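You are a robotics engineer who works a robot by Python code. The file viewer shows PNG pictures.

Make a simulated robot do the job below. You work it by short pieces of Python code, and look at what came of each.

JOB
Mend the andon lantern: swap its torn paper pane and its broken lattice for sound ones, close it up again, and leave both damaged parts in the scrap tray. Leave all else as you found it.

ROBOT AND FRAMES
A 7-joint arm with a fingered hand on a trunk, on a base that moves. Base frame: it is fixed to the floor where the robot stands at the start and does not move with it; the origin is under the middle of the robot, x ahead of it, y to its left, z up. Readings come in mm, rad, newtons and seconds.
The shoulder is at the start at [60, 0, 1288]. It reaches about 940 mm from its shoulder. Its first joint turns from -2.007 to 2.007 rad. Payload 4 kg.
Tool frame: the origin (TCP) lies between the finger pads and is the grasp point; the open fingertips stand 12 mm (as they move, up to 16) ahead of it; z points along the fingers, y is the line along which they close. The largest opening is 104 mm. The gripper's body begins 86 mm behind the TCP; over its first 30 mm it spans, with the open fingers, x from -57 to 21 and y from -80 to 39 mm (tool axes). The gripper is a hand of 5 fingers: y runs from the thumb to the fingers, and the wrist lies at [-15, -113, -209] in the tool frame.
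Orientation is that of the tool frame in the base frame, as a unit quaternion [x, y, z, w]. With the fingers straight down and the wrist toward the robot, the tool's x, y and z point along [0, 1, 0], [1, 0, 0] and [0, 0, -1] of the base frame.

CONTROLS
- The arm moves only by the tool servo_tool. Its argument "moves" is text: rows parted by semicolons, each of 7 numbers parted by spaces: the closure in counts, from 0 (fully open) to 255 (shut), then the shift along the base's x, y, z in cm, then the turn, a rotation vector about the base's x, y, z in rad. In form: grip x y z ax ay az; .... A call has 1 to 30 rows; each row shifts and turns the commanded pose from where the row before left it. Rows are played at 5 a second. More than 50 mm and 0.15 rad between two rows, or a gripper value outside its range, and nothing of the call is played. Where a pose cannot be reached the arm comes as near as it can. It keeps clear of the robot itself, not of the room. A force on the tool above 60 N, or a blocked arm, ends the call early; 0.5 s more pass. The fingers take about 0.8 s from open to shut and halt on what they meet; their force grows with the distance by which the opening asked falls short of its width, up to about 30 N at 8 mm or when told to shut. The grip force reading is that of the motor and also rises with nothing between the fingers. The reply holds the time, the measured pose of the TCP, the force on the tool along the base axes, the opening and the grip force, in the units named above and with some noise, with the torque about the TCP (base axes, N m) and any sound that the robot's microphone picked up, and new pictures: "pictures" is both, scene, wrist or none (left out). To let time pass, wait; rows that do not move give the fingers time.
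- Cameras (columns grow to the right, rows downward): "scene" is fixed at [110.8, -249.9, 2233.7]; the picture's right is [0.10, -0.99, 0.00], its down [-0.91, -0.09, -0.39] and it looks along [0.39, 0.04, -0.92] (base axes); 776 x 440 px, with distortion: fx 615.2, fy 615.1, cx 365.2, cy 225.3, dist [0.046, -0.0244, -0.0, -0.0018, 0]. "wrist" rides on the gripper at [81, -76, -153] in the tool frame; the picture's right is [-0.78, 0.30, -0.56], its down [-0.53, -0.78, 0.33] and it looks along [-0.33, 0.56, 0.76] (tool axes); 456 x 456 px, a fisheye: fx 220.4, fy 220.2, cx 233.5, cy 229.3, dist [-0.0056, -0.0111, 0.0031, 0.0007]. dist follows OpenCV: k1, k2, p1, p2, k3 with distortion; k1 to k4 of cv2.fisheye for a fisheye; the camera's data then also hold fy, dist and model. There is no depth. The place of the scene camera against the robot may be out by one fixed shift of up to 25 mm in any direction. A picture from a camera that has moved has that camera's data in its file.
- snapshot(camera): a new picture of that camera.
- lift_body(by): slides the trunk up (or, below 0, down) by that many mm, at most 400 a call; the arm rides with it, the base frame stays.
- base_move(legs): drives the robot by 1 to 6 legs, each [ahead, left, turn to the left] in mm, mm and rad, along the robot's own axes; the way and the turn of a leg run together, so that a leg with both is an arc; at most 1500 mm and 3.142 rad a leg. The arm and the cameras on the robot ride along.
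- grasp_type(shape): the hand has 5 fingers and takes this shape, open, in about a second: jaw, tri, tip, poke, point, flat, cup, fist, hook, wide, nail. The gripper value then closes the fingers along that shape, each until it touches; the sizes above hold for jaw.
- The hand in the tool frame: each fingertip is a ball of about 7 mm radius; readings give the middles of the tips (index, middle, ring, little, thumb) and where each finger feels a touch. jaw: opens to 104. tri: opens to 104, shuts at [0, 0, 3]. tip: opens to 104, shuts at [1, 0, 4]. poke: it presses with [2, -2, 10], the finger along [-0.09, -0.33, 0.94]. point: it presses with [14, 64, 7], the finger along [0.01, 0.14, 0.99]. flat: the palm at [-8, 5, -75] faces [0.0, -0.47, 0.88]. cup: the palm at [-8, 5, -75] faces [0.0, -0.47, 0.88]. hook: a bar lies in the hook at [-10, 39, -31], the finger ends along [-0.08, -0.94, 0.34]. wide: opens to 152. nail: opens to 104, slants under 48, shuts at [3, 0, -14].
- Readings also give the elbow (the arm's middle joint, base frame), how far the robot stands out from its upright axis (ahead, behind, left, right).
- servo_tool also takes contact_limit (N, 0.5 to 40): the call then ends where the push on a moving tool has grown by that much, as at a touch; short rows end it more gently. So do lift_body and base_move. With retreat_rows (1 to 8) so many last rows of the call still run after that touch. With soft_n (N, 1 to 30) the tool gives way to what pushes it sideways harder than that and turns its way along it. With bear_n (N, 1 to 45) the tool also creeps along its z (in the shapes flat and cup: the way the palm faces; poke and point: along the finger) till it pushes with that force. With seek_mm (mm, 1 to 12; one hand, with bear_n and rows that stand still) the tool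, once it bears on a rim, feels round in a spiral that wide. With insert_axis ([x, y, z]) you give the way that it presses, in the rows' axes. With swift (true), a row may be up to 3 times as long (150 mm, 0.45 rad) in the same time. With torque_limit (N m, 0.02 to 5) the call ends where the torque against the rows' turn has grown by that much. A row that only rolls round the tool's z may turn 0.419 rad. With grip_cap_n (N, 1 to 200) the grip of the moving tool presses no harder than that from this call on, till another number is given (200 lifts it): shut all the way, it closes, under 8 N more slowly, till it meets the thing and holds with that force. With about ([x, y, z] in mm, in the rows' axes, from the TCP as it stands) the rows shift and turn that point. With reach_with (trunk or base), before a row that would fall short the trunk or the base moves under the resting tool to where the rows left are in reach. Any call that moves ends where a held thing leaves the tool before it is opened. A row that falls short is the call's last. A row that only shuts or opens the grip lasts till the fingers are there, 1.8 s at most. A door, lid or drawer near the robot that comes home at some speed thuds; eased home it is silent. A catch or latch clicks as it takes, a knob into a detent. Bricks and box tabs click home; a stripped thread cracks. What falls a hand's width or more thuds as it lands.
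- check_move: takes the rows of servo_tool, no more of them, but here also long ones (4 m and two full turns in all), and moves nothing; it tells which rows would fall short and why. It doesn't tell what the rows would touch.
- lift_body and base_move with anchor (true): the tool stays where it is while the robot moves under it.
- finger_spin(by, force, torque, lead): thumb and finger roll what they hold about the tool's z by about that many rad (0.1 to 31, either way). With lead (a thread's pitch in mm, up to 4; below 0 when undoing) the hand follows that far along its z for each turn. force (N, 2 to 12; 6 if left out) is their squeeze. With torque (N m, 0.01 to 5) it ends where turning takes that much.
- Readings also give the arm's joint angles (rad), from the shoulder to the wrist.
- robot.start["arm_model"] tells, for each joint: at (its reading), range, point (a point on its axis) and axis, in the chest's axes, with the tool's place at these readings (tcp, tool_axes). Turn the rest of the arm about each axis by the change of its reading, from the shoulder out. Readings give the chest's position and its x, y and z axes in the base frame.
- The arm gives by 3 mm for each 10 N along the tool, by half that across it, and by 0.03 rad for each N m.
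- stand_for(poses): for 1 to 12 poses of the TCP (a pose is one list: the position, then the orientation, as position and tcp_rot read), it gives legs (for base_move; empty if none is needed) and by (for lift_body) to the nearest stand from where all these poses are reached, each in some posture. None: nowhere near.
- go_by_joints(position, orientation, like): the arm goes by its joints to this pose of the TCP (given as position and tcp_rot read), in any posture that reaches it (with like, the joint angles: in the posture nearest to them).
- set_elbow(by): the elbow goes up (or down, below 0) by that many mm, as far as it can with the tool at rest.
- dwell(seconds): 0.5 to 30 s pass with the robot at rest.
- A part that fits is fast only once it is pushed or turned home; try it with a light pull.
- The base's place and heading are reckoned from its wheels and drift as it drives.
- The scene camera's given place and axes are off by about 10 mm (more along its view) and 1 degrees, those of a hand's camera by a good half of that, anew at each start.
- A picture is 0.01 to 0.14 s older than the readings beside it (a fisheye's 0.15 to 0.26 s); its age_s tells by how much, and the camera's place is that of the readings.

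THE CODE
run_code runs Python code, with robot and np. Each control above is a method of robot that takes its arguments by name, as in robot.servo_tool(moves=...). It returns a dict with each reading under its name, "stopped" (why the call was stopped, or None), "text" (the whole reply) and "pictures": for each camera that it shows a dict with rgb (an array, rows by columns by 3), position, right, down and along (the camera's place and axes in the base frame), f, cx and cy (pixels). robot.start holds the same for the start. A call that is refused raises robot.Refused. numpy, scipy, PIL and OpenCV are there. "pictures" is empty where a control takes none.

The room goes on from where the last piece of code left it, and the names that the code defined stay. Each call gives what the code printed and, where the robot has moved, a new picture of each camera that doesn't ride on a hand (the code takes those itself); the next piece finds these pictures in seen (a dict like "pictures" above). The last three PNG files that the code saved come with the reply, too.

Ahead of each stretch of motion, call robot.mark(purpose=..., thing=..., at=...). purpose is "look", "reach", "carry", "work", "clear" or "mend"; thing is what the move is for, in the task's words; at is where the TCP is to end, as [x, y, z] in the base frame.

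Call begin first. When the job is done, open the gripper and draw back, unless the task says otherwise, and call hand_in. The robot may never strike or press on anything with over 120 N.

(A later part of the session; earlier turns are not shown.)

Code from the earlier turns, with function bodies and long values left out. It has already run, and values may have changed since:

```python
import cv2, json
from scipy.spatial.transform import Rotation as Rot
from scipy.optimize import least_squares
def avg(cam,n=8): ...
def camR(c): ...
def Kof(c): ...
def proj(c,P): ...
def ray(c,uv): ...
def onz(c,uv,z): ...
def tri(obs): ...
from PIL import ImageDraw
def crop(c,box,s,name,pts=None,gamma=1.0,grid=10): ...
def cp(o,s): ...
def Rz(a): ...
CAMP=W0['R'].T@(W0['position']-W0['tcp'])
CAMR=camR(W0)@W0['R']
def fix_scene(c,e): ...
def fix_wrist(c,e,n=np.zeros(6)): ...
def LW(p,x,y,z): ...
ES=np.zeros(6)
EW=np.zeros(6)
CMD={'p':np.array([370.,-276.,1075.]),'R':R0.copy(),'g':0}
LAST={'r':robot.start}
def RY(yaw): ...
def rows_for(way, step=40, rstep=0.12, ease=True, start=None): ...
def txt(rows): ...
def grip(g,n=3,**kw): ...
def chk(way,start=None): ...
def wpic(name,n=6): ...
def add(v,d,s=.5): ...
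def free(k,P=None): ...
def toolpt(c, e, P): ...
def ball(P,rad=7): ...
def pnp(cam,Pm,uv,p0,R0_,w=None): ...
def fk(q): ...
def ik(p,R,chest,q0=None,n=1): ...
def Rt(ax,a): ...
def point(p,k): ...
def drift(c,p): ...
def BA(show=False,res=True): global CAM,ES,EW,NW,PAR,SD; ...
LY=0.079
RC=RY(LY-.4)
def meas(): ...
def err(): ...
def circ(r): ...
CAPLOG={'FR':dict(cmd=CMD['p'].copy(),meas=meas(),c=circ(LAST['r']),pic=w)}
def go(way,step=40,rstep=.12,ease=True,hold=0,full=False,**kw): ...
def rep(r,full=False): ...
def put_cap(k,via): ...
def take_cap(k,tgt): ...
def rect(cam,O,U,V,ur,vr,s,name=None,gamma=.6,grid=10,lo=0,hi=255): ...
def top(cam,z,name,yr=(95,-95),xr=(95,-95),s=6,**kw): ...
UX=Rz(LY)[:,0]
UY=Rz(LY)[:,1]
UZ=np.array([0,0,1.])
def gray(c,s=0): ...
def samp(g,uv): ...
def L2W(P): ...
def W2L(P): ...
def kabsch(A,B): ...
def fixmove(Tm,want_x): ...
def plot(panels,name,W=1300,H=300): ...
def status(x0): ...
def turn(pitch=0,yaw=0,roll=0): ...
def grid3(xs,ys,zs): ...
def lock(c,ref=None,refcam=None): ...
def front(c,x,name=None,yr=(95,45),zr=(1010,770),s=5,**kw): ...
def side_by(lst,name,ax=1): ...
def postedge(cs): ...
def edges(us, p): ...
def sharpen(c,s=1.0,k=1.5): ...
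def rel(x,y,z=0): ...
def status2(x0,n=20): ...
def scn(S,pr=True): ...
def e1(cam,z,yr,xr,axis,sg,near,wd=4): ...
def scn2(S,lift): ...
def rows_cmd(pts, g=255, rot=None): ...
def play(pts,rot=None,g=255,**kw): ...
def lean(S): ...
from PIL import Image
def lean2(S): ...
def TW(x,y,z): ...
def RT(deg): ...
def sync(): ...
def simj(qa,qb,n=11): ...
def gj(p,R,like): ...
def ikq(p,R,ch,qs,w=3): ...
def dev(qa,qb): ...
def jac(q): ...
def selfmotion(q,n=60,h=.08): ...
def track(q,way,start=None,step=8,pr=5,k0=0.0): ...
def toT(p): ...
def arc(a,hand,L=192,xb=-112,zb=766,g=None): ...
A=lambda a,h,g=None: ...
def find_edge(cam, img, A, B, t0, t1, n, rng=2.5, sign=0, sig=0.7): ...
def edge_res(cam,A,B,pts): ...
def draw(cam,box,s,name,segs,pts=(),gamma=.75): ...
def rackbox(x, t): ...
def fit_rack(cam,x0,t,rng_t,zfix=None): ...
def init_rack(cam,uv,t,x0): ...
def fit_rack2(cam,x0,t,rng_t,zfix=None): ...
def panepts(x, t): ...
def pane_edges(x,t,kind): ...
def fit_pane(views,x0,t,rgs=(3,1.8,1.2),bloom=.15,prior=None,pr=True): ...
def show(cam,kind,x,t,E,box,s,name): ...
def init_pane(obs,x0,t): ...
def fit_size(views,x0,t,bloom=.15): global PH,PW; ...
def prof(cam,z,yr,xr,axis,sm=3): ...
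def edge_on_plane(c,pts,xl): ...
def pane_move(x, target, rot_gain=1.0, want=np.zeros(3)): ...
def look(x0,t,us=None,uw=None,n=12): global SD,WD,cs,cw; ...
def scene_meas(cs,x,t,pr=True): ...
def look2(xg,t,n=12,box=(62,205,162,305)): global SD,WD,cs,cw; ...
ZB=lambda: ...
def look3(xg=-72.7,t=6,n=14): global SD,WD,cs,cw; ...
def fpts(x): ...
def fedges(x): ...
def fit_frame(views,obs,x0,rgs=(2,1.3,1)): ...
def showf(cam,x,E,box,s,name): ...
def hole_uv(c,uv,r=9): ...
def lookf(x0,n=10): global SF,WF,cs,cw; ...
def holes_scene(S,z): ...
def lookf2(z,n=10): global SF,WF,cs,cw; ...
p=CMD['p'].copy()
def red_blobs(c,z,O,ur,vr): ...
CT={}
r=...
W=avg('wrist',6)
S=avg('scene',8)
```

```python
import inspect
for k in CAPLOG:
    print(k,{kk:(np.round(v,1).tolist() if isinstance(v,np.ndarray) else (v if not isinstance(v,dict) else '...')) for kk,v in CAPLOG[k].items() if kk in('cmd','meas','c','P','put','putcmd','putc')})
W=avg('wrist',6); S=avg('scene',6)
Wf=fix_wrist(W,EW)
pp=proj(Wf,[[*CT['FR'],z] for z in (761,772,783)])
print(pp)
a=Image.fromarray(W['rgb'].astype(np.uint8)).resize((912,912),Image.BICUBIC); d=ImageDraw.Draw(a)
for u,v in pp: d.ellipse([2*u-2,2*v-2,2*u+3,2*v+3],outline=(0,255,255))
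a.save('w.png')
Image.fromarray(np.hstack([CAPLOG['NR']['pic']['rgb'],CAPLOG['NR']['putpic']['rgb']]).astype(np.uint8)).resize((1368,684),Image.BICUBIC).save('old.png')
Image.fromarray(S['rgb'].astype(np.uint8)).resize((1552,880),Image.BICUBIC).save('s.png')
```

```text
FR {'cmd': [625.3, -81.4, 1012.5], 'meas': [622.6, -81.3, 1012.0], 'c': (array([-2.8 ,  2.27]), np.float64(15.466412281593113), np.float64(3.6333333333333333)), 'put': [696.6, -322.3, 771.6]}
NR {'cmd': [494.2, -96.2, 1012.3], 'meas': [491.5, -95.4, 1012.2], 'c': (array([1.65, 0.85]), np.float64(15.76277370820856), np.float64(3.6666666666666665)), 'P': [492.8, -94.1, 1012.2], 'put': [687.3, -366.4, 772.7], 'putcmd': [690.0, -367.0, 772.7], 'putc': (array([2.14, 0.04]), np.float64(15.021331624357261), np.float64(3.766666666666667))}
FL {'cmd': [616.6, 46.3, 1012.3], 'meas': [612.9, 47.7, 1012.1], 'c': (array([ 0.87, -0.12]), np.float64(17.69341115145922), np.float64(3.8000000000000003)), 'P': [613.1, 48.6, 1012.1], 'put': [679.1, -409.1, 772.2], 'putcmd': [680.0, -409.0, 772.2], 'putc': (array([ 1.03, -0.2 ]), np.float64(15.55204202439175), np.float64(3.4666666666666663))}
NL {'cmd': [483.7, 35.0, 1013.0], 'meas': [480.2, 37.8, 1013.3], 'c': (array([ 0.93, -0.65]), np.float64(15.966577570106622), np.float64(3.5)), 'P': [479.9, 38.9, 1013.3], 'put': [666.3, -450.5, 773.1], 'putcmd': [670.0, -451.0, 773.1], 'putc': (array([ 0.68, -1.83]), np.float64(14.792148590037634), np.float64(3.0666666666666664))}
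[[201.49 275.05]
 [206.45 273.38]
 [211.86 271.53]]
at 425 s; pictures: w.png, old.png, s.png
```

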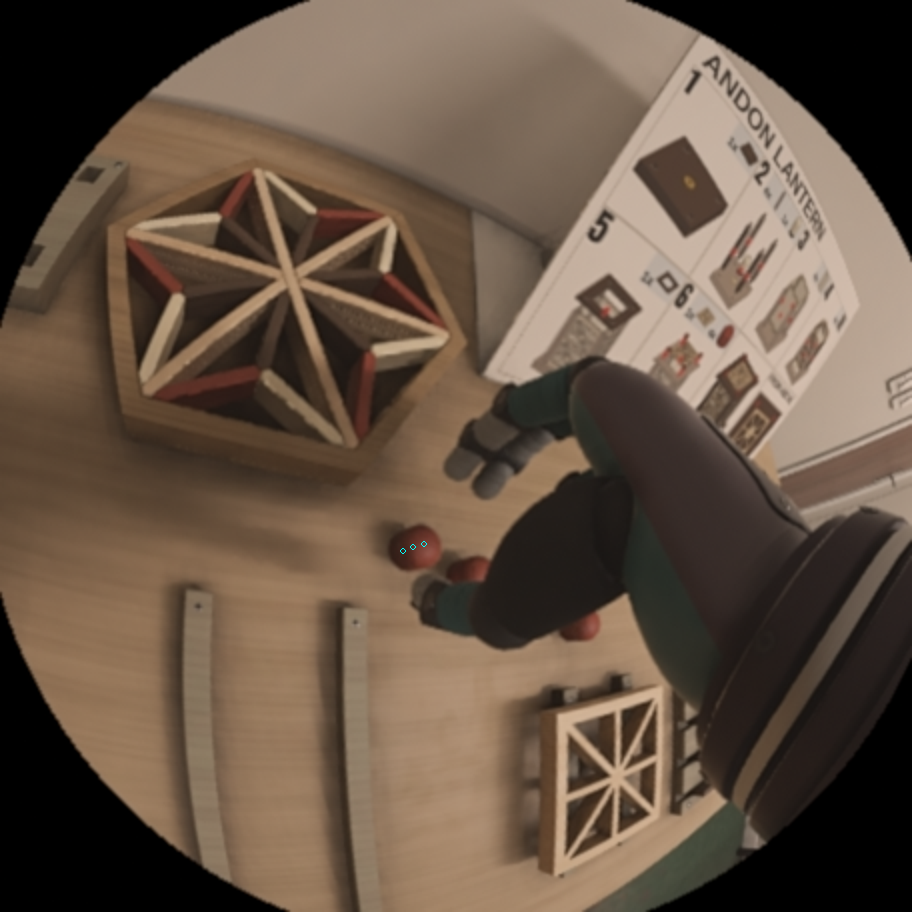

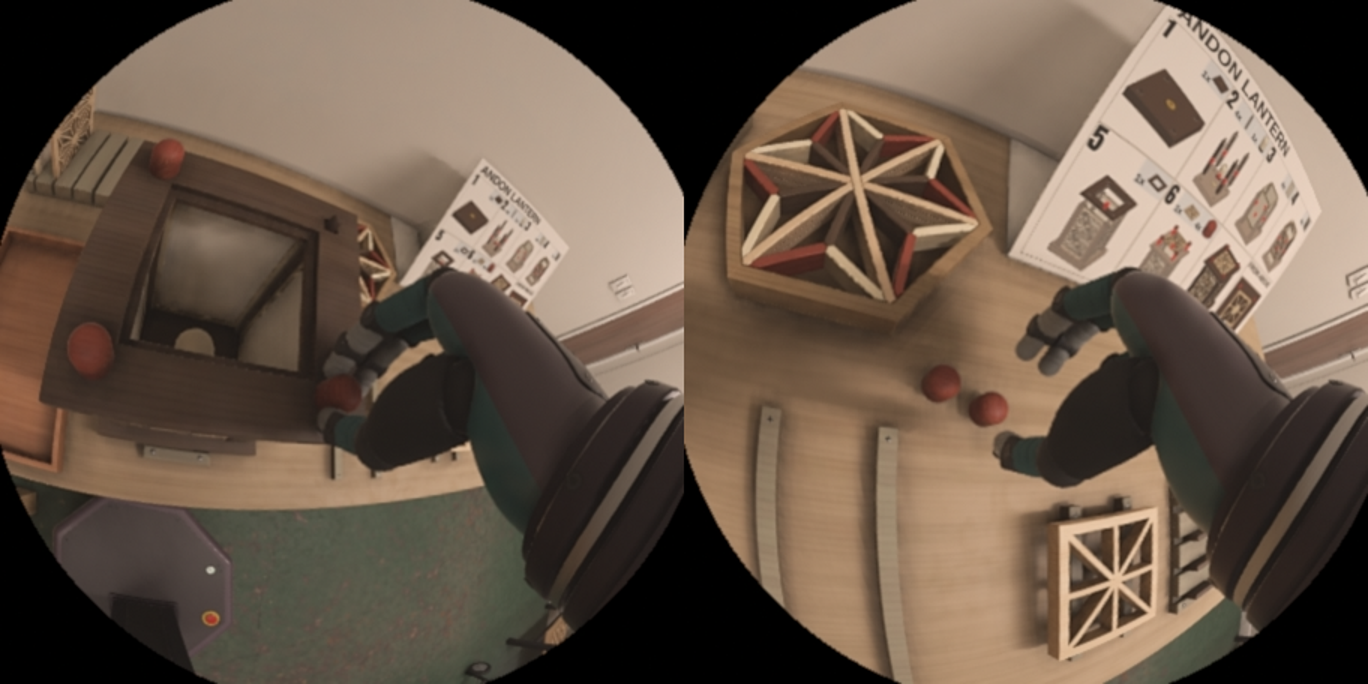

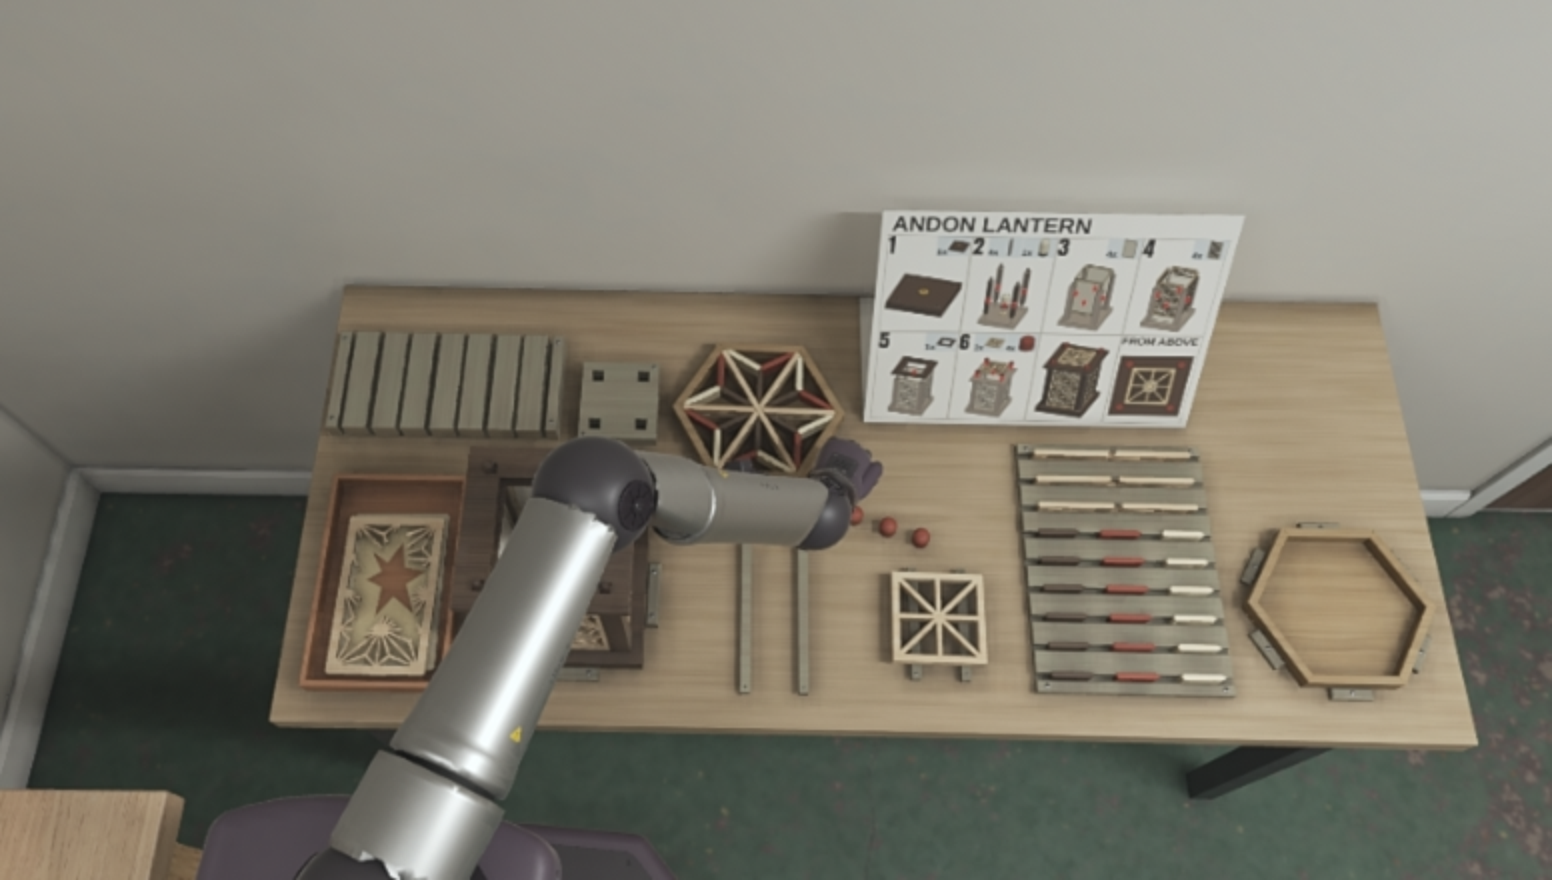

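```python
from scipy.ndimage import label, zoom
def redc(c,uv,rad=20,th=None,name=None):
    u0,v0=int(uv[0])-rad,int(uv[1])-rad
    a=c['rgb'][v0:v0+2*rad,u0:u0+2*rad].astype(float)
    a=np.stack([zoom(a[...,i],4,order=3,grid_mode=True,mode='nearest') for i in range(3)],-1)
    q=(a[...,0]-a[...,1])/(a[...,0]+a[...,1]+10)
    m=q>(th or 0.25)
    L,n=label(m); i=L[4*rad,4*rad]
    m=L==i
    ys,xs=np.nonzero(m)
    if name:
        b=a.copy(); e=m^np.roll(m,1,0)|m^np.roll(m,1,1); b[e]=[0,255,255]
        Image.fromarray(np.clip(b,0,255).astype(np.uint8)).resize((640,640),Image.NEAREST).save(name)
    return np.array([u0+(xs.mean()+.5)/4-.5,v0+(ys.mean()+.5)/4-.5]),m.sum()/16
uv,ar=redc(W,pp[1],name='m.png'); print(uv,ar,onz(Wf,[uv],772))
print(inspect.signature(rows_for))
r=LAST['r']; print(r['fingertips'], r['opening'])
```

```text
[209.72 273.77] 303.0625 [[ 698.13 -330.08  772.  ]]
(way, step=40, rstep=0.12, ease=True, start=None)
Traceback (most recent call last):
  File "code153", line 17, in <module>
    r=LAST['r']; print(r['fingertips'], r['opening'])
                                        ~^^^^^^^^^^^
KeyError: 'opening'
at 425 s; pictures: m.png
```

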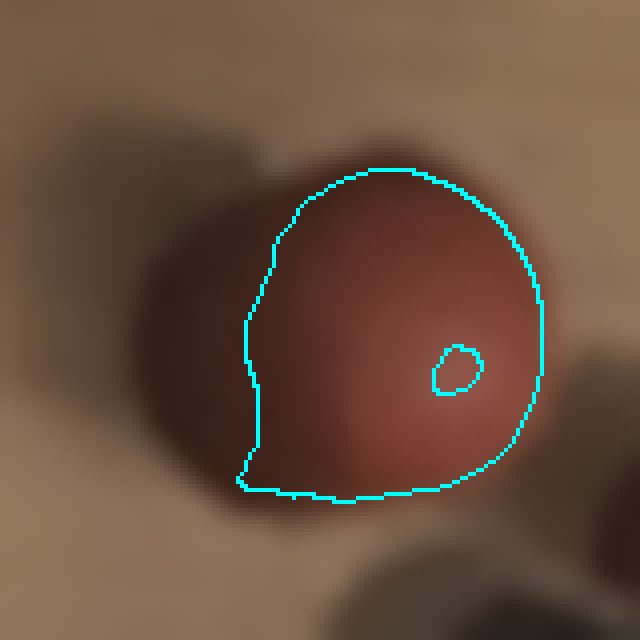

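```python
robot.mark(purpose="reach",thing="red cap",at=[697.5,-327.5,775])
r=go([(np.array([697.3,-327.7,775.0]),None,150)],step=20,contact_limit=8)
r=grip(255,4,grip_cap_n=15)
print(circ(r), r.get('touch'))
print([k for k in r.keys()])
W=avg('wrist',4); crop(W,(180,210,290,320),8,'w.png',gamma=.7)
```

```text
t 427.5  pos [700.9, -326.2, 774.1] err [ 3.6  1.5 -0.9] rerr [-4.41 -0.72  0.  ] F [0.3, -0.3, -0.1] T [0.02, -0.02, -0.01] w 44.1 ff 0.1
t 430.0  pos [700.9, -325.7, 774.5] err [ 3.6  2.  -0.5] rerr [-4.41 -0.72  0.  ] F [-0.1, 0.5, -0.1] T [0.01, 0.02, 0.0] w 9.9 ff 12.3
    {'mean force': [-0.06, -0.01, 0.02], 'touch': [[4.5, 3.8, 2.1], [-8.1, 9.6, 3.3], None, None, [-1.1, -9.8, 1.5]]}
   tips [[8.6, 4.5, 2.6], [-8.9, 14.1, 4.5], [-24.8, -8.5, -61.2], [-36.2, -6.9, -67.6], [0.6, -14.2, 2.8]]
(array([-5.53, -0.51]), np.float64(14.997210560411313), np.float64(3.2999999999999994)) [[4.5, 3.8, 2.1], [-8.1, 9.6, 3.3], None, None, [-1.1, -9.8, 1.5]]
['stopped', 'text', 'time_s', 'position', 'tcp_rot', 'ft_force', 'mean force', 'wrist_torque', 'grip_width', 'finger_force', 'shape', 'fingertips', 'touch', 'joint angles', 'elbow', "joints allow a turn about the tool's z of", 'trunk travel left (down, up)', 'robot x, y, heading', 'stands out', 'chest position', 'chest axes', 'pictures']
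at 430 s; pictures: scene, w.png
```

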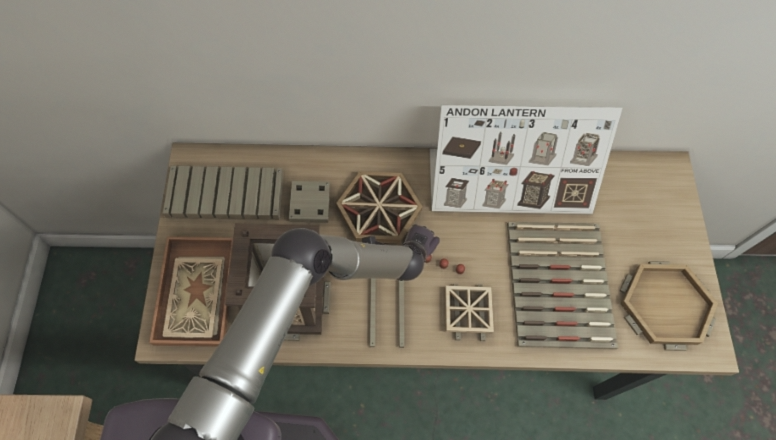

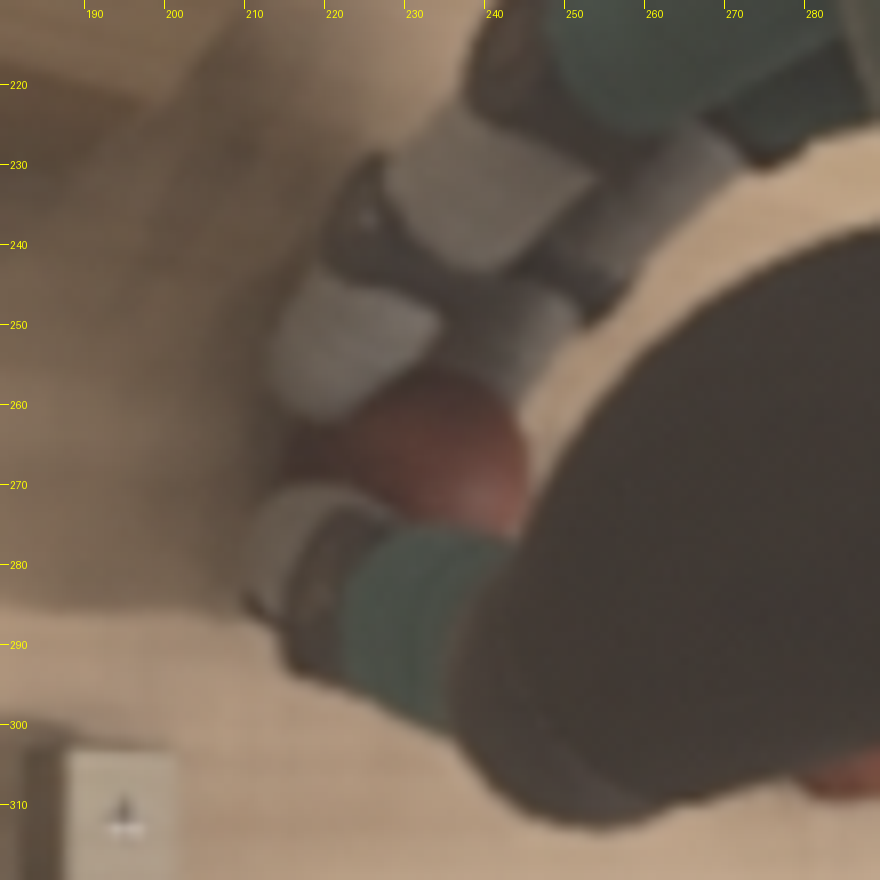

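```python
c0=circ(LAST['r'])[0]
tgt=np.array([623.9,-83.3])-(RC@np.r_[c0,0])[:2]
print(tgt)
robot.mark(purpose="carry",thing="red cap",at=[*tgt.round(0).tolist(),1014])
p=CMD['p'].copy()
r=go([(p+[0,0,30],None,255),(np.array([693,-318,900.]),None,255),(np.array([668,-225,1030.]),None,255),(np.array([640,-130,1052.]),None,255),(np.r_[tgt,1045.],None,255)],step=40,hold=1)
print(circ(r), r.get('touch'))
W=avg('wrist',6); Wf=fix_wrist(W,EW)
P=[[623.9,-83.3,z] for z in (999.5,1010)]
crop(W,(170,220,270,320),9,'w.png',pts=proj(Wf,P),gamma=.6)
Image.fromarray(W['rgb'].astype(np.uint8)).resize((912,912),Image.BICUBIC).save('w2.png')
```

```text
[626.13 -78.21]
t 434.4  pos [626.2, -78.8, 1043.9] err [ 0.07 -0.59 -1.1 ] rerr [-4.41 -0.72  0.  ] F [-0.8, -0.6, -0.7] T [-0.01, -0.01, 0.0] w 12.5 ff 10.5
    {'touch': [[3.2, 4.8, 3.5], [-7.2, 9.0, 2.8], None, None, [-2.4, -10.7, 2.0]]}
(array([-5.54, -2.26]), np.float64(15.3583362252482), np.float64(2.766666666666667)) [[3.2, 4.8, 3.5], [-7.2, 9.0, 2.8], None, None, [-2.4, -10.7, 2.0]]
at 434 s; pictures: scene, w.png, w2.png
```

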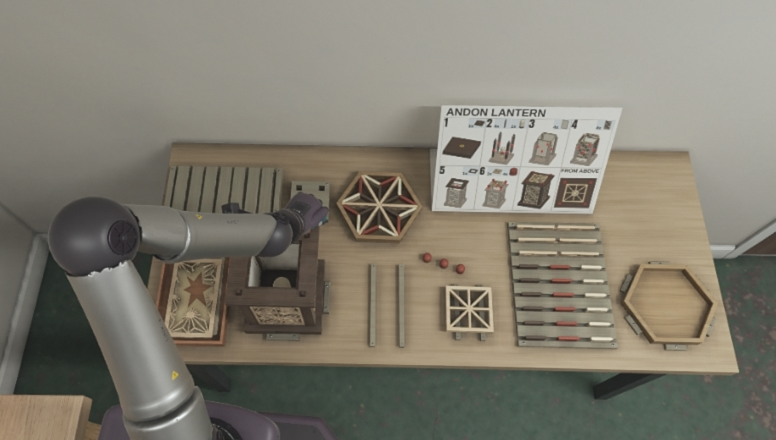

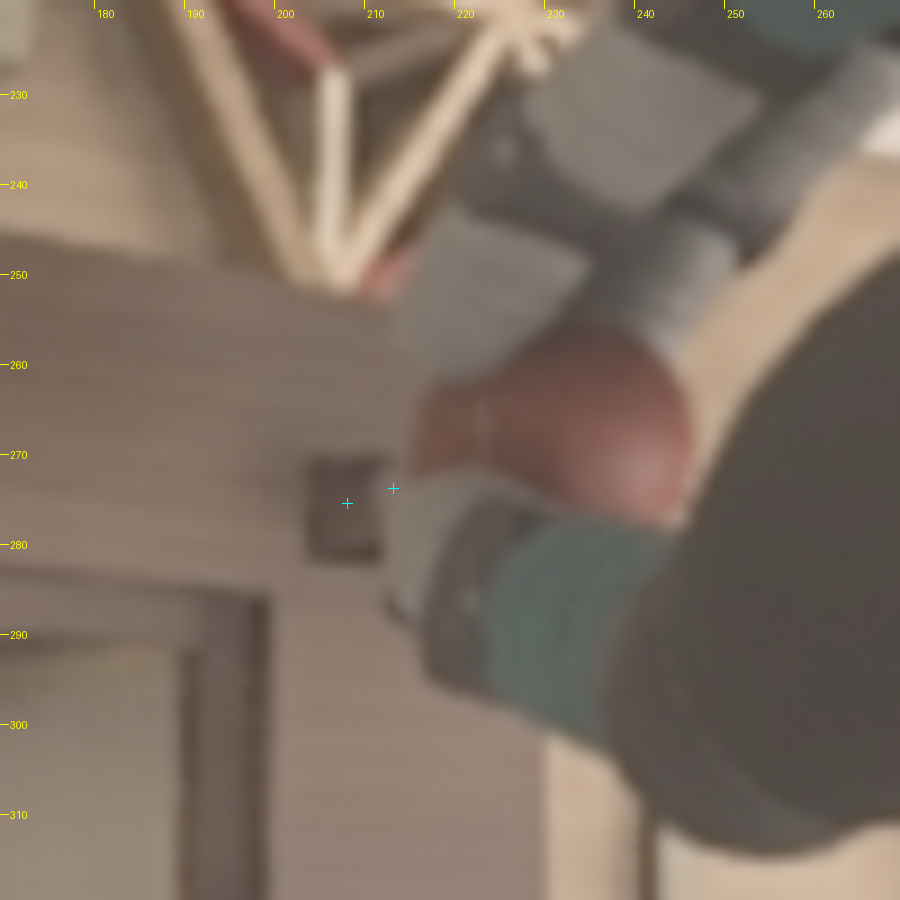

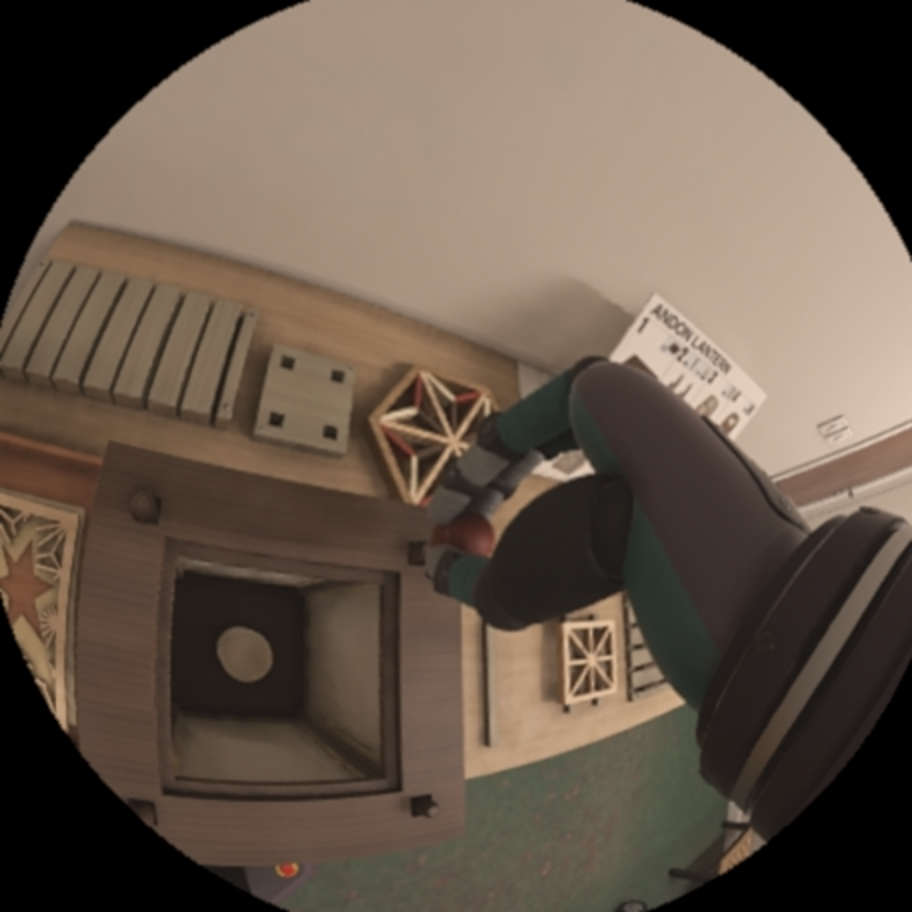

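```python
def holes(Wf,name,z=999.5,C=np.array([552.9,-21.]),gamma=.55):
    ims=[]
    for k,(a,b) in dict(FL=(66,66),FR=(66,-66),NL=(-66,66),NR=(-66,-66)).items():
        O=np.r_[C,z]+a*UX+b*UY
        img,us,vs=rect(Wf,O,-UY,-UX,(-20,20),(-20,20),10)
        img=np.clip(img,0,255); lo,hi=np.percentile(img,.5),np.percentile(img,99.5)
        im=Image.fromarray((np.clip((img-lo)/(hi-lo),0,1)**gamma*255).astype(np.uint8)); d=ImageDraw.Draw(im)
        for t in range(-15,16,5):
            d.line([200+10*t,0,200+10*t,10],fill=(255,255,0)); d.line([0,200+10*t,10,200+10*t],fill=(255,255,0))
        d.rectangle([140,140,260,260],outline=(0,255,255)); d.text((20,20),k,fill=(255,255,0))
        ims.append(np.array(im))
    Image.fromarray(np.vstack([np.hstack(ims[:2]),np.hstack(ims[2:])])).save(name)
holes(Wf,'h.png')
```

```text
at 434 s; pictures: h.png
```

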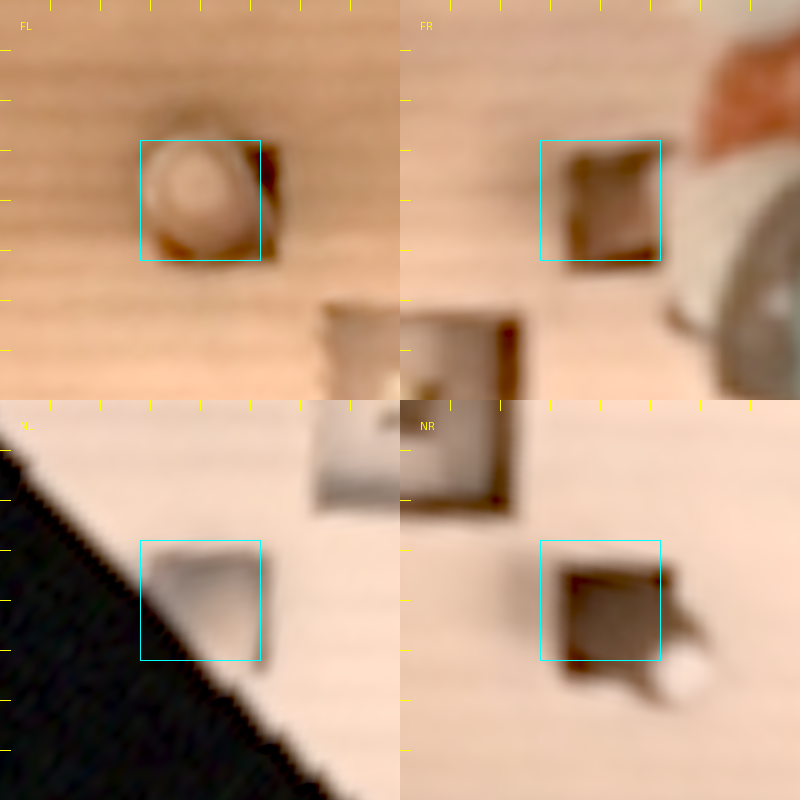

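```python
def capsil(W,c,zb,r=11,h=11,e=None):
    e=EW if e is None else e
    th=np.linspace(0,2*np.pi,48)
    P=[np.c_[c[0]+r*np.cos(th),c[1]+r*np.sin(th),np.full(48,zb)],np.c_[c[0]+r*np.cos(th),c[1]+r*np.sin(th),np.full(48,zb-h)]]
    for ph in np.linspace(.15,1.5,8): P.append(np.c_[c[0]+r*np.cos(ph)*np.cos(th),c[1]+r*np.cos(ph)*np.sin(th),np.full(48,zb-h-r*np.sin(ph))])
    uv=toolpt(W,e,np.vstack(P)); hull=cv2.convexHull(uv.astype(np.float32))[:,0]
    return hull,uv[:48],uv[48:96]
def showcap(W,c,zb,name=None,box=(200,240,260,300),s=10,**kw):
    a=(np.clip(W['rgb'],0,255)/255.)**.6*255
    im=Image.fromarray(a.astype(np.uint8)).crop(box).resize(((box[2]-box[0])*s,(box[3]-box[1])*s),Image.BICUBIC); d=ImageDraw.Draw(im)
    hull,b,m=capsil(W,c,zb,**kw)
    f=lambda q:[((u-box[0]+.5)*s,(v-box[1]+.5)*s) for u,v in q]
    d.line(f(np.vstack([hull,hull[:1]])),fill=(0,255,255)); 
    for q in f(m): d.point(q,fill=(255,255,0))
    if name: im.save(name)
    return np.array(im)
cc=np.mean([circ(robot.snapshot(camera='wrist'))[0] if False else circ(LAST['r'])[0]],0)
a=showcap(W,(-5.5,-1.5),13.5)
b=showcap(CAPLOG['NR']['pic'],CAPLOG['NR']['c'][0],12.7)
c=showcap(CAPLOG['FL']['pic'],CAPLOG['FL']['c'][0],12.6)
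d=showcap(CAPLOG['NL']['pic'],CAPLOG['NL']['c'][0],13.8)
Image.fromarray(np.vstack([np.hstack([a,b]),np.hstack([c,d])])).save('c.png')
```

```text
at 434 s; pictures: c.png
```

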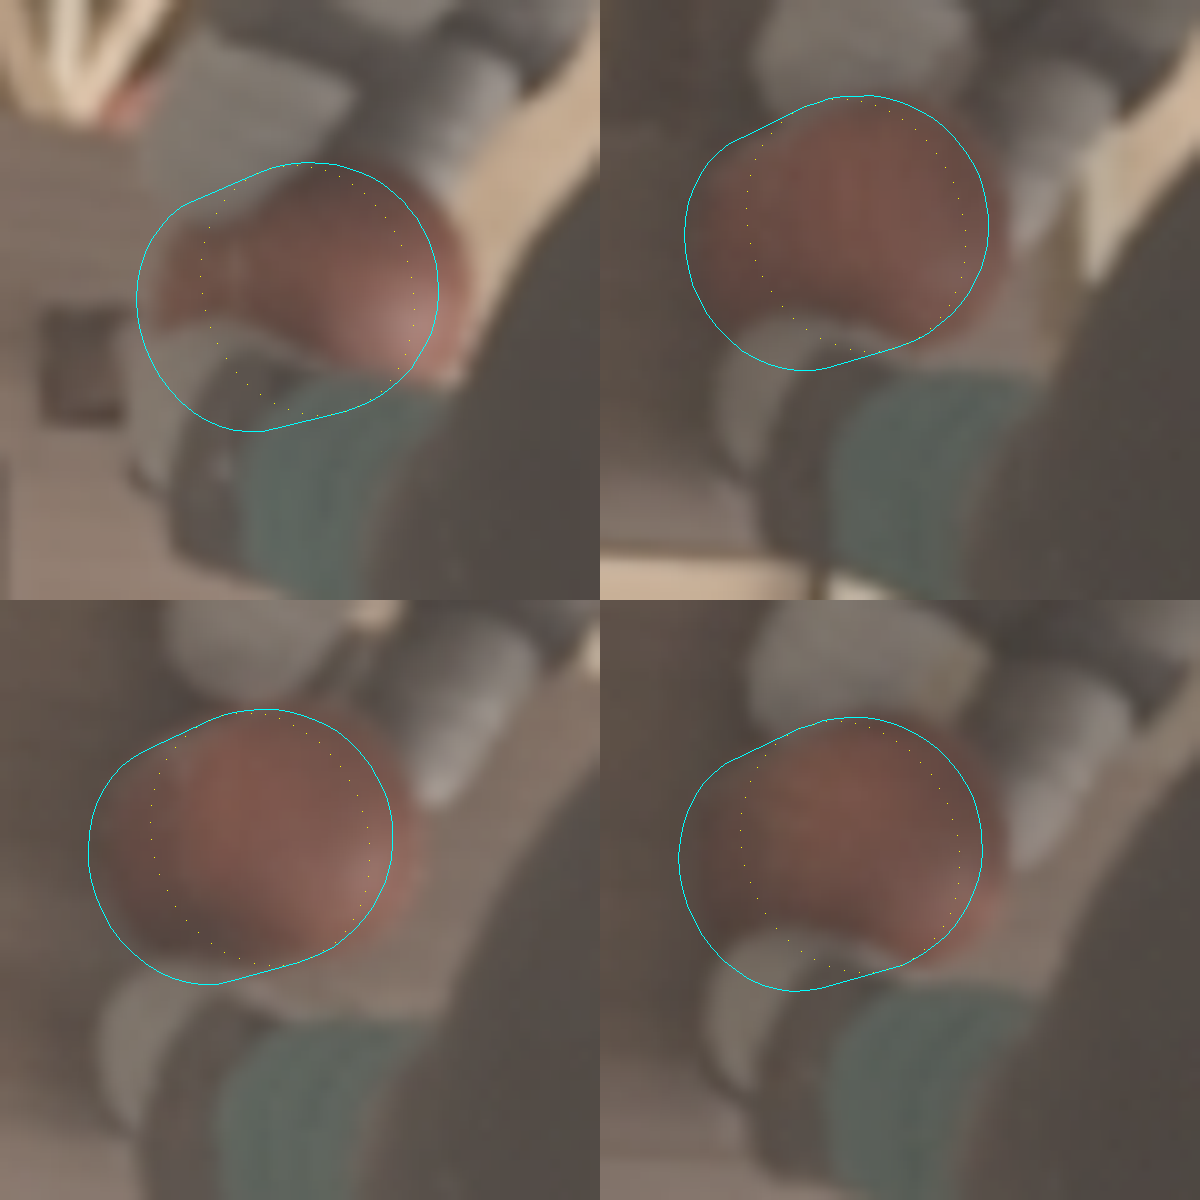

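```python
def cap_ew(W,c,zb,duv):
    uv=toolpt(W,EW,[[c[0],c[1],zb-6]])[0]+duv
    s=least_squares(lambda x: toolpt(W,EW,[[x[0],x[1],zb-6]])[0]-uv,c); return s.x
cE=cap_ew(W,np.array([-5.5,-1.5]),13.5,np.array([2.3,-.5])); print(cE)
hole=np.array([552.9,-21,0])+64.9*UX-68.3*UY
pm=np.array(LAST['r']['position']); Rm=Rot.from_quat(LAST['r']['tcp_rot']).as_matrix()
# tool pose as the picture has it
Rt_=camR(W).T@CAMR; pt=W['position']-Rt_@CAMP; print(pt,pm)
capw=pt+Rt_@np.r_[cE,13.5]; print('cap',capw,'hole',hole)
d=hole[:2]-capw[:2]; print(d)
r=go([(np.r_[CMD['p'][:2]+d,1028.5],None,255)],step=10,hold=1,contact_limit=4)
print(circ(r))
W=avg('wrist',6); Wf=fix_wrist(W,EW); holes(Wf,'h.png')
```

```text
[-7.47  0.09]
[ 626.75  -78.41 1042.98] [ 626.2  -78.8 1043.9]
cap [ 624.51  -85.62 1029.52] hole [622.99 -83.97   0.  ]
[-1.52  1.65]
t 435.8  pos [625.1, -78.5, 1028.0] err [ 0.49 -1.94 -0.5 ] rerr [-4.41 -0.72  0.  ] F [0.5, 0.6, -0.7] T [-0.01, -0.04, 0.01] w 12.5 ff 9.9
    {'touch': [[2.8, 5.9, 2.9], [-6.7, 9.0, 3.6], None, None, [-2.1, -10.7, 1.9]]}
(array([-5.54, -2.26]), np.float64(15.3583362252482), np.float64(2.766666666666667))
at 436 s; pictures: scene, h.png
```

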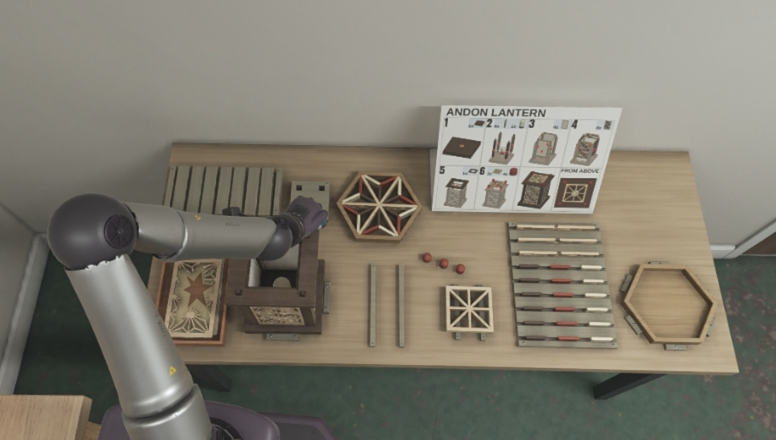

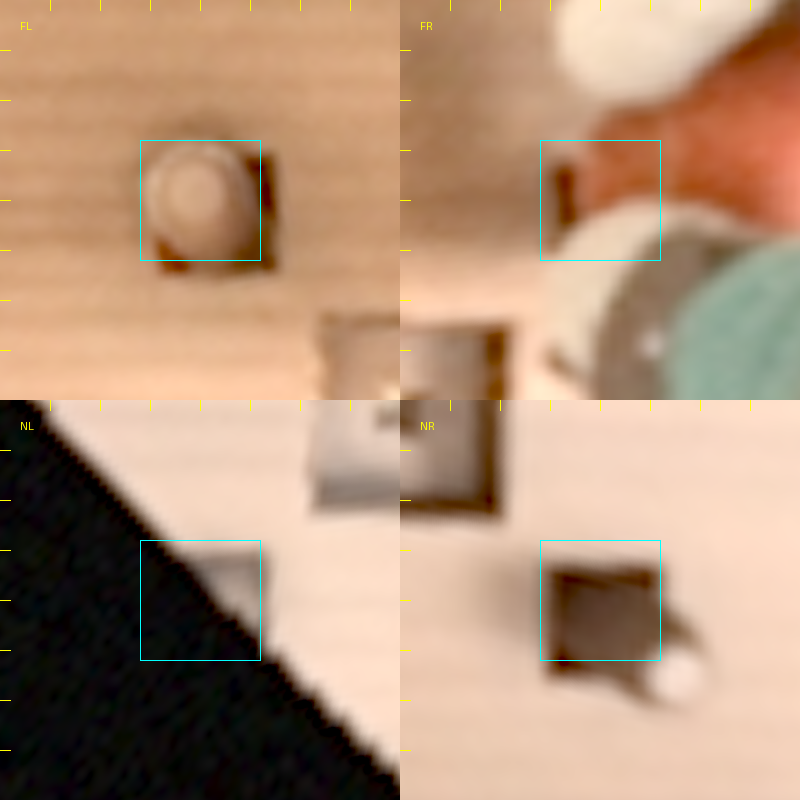

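```python
def capoff(W,cE,zb,loc):
    hole=np.array([552.9,-21,0])+loc[0]*UX+loc[1]*UY
    Rt_=camR(W).T@CAMR; pt=W['position']-Rt_@CAMP
    capw=pt+Rt_@np.r_[cE,zb]; print('tcp',pt,'cap',capw,'hole',hole[:2],'d',hole[:2]-capw[:2]); return hole[:2]-capw[:2]
d=capoff(W,cE,13.5,(64.0,-67.1))
robot.mark(purpose="work",thing="red cap onto its pin",at=[624,-77,1013])
p=CMD['p'].copy()
r=go([(np.r_[p[:2]+d,1025.5],None,255),(np.r_[p[:2]+d,1016],None,255)],step=2.5,ease=False,contact_limit=5,hold=1)
print(r['text'][:300]); print(circ(r))
```

```text
tcp [ 625.19  -76.53 1025.61] cap [ 622.95  -83.72 1012.15] hole [622.   -82.84] d [-0.96  0.88]
t 437.5 STOP stopped in row 6: the force on the tool changed by as much as was aske pos [625.6, -75.2, 1022.6] err [1.94 0.48 0.  ] rerr [-6.04 -1.89  0.  ] F [0.1, 0.9, 2.0] T [-0.04, 0.0, -0.02] w 11.8 ff 15.0
    {'touch': [[3.3, 3.7, 1.9], [-7.8, 8.8, 2.4], None, None, [-0.5, -10.1, 2.3]]}
time_s: 437.5
position: [625.6, -75.2, 1022.6]
tcp_rot: [0.811, 0.585, -0.001, 0.003]
ft_force: [0.1, 0.9, 2.0]
wrist_torque: [-0.04, 0.0, -0.02]
grip_width: 11.8
finger_force: 15.0
shape: tri
fingertips: [[7.0, 6.6, 2.9], [-9.7, 12.9, 2.6], [-25.0, -4.1, -66.0], [-36.8, -6.6, -70.1], [1.4, -13.7, 3
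(array([-5.37, -0.91]), np.float64(14.472173700697368), np.float64(2.8666666666666667))
at 438 s; pictures: scene
```

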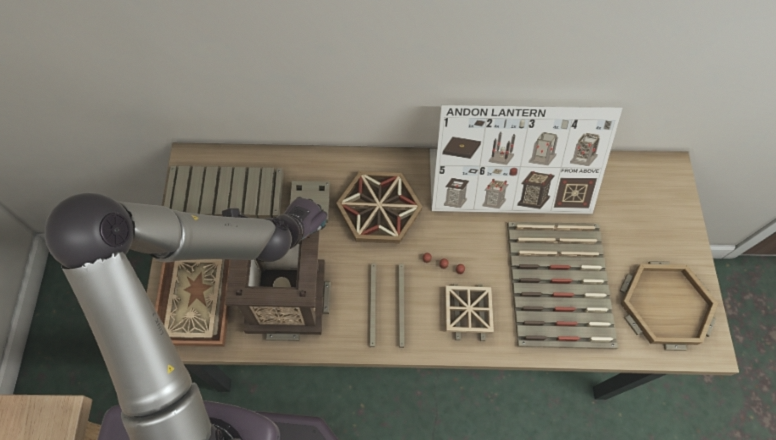

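```python
print(r['text'])
W=avg('wrist',8); Wf=fix_wrist(W,EW); holes(Wf,'h.png')
showcap(W,cE,13.5,'c.png',box=(190,235,270,305),s=11)
Rt_=camR(W).T@CAMR; print(W['position']-Rt_@CAMP)
r2=robot.dwell(seconds=.5); print(r2['position'],r2.get('mean force'),r2['wrist_torque'])
```

```text
time_s: 437.5
position: [625.6, -75.2, 1022.6]
tcp_rot: [0.811, 0.585, -0.001, 0.003]
ft_force: [0.1, 0.9, 2.0]
wrist_torque: [-0.04, 0.0, -0.02]
grip_width: 11.8
finger_force: 15.0
shape: tri
fingertips: [[7.0, 6.6, 2.9], [-9.7, 12.9, 2.6], [-25.0, -4.1, -66.0], [-36.8, -6.6, -70.1], [1.4, -13.7, 3.1]]
touch: [[3.3, 3.7, 1.9], [-7.8, 8.8, 2.4], -, -, [-0.5, -10.1, 2.3]]
joint angles: [-0.431, 0.866, -0.693, 2.011, -0.805, -0.356, 1.279]
elbow: [385.5, 112.5, 1513.9]
joints allow a turn about the tool's z of: [3.316, -6.109]
trunk travel left (down, up): [-868.0, 122.0]
robot x, y, heading: [82.3, 0.8, -0.003]
stands out: [591.0, 276.0, 276.0, 276.0]
chest position: [86.6, 1.3, 1288.8]
chest axes: [[1.0, 0.0003, -0.0014], [-0.0003, 1.0, -0.0008], [0.0014, 0.0008, 1.0]]
stopped in row 6: the force on the tool changed by as much as was asked; the commanded pose now lies on the row's line, as far along as the tool got
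[ 625.2   -74.49 1020.79]
[625.5, -75.2, 1022.9] [-0.11, 0.09, 2.14] [-0.05, 0.02, -0.04]
at 438 s; pictures: scene, h.png, c.png
```

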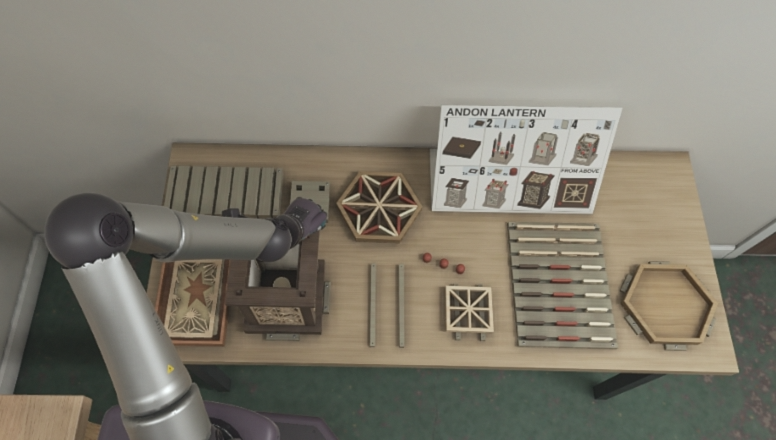

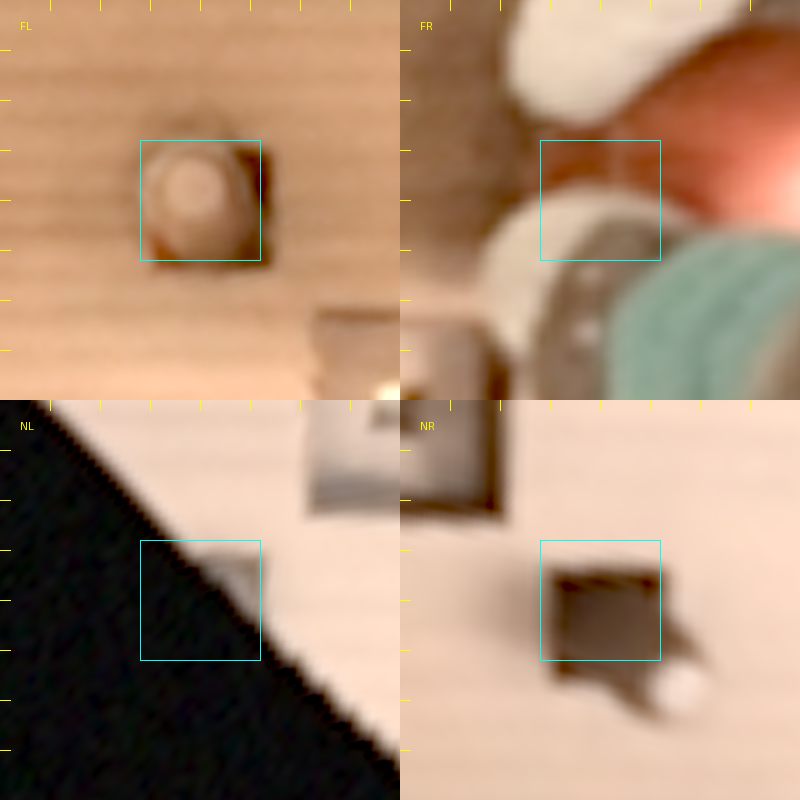

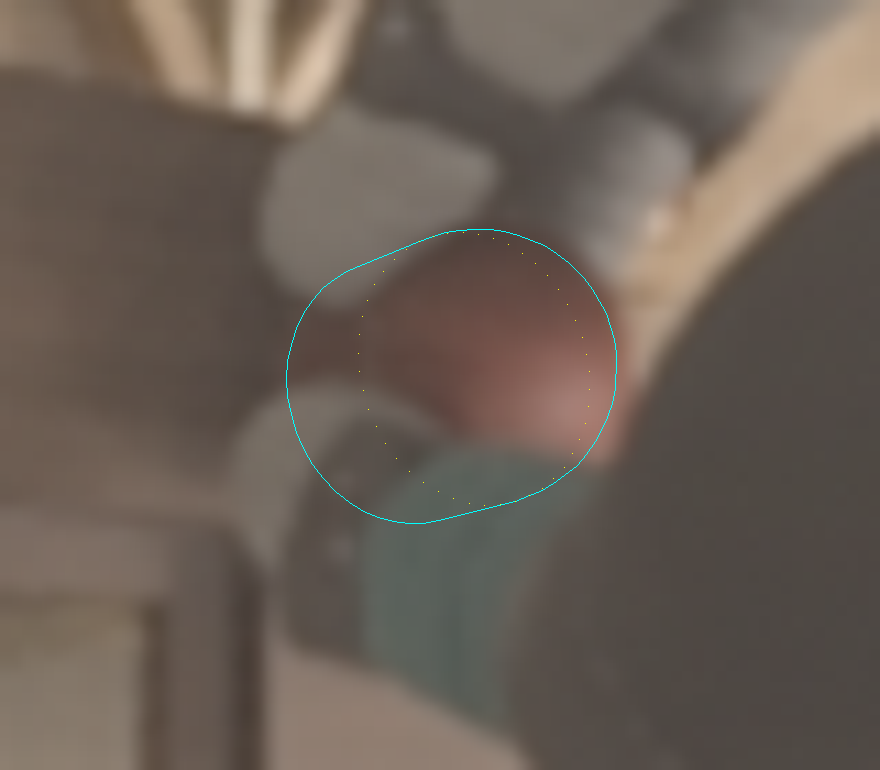

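```python
p=CMD['p'].copy(); print(p)
r=go([(p+[-.8,-1.0,0],None,255),(np.r_[p[:2]+[-.8,-1.0],1013],None,255)],step=1.5,ease=False,contact_limit=10,hold=1)
print(r['text'][-400:]); print(circ(r))
W=avg('wrist',8); Wf=fix_wrist(W,EW); holes(Wf,'h.png')
showcap(W,cE,13.5,'c.png',box=(190,235,270,305),s=11)
Rt_=camR(W).T@CAMR; print(W['position']-Rt_@CAMP)
```

```text
[ 623.66  -75.68 1022.6 ]
t 439.9 STOP stopped in row 7: the force on the tool changed by as much as was aske pos [625.1, -76.5, 1021.5] err [2.24 0.18 0.  ] rerr [-6.04 -1.89  0.  ] F [1.0, 0.6, 2.7] T [-0.01, -0.01, 0.02] w 11.2 ff 14.7
    {'touch': [[2.9, 3.2, 2.2], [-8.5, 9.0, 3.3], None, None, [-2.2, -10.1, 1.3]]}
9]
trunk travel left (down, up): [-868.0, 122.0]
robot x, y, heading: [82.3, 0.8, -0.003]
stands out: [591.0, 276.0, 276.0, 276.0]
chest position: [86.6, 1.3, 1288.7]
chest axes: [[1.0, 0.0003, -0.0014], [-0.0003, 1.0, -0.0009], [0.0014, 0.0009, 1.0]]
stopped in row 7: the force on the tool changed by as much as was asked; the commanded pose now lies on the row's line, as far along as the tool got
(array([-5.73, -1.17]), np.float64(14.891997492955683), np.float64(2.566666666666667))
[ 624.67  -76.02 1021.05]
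at 440 s; pictures: scene, h.png, c.png
```

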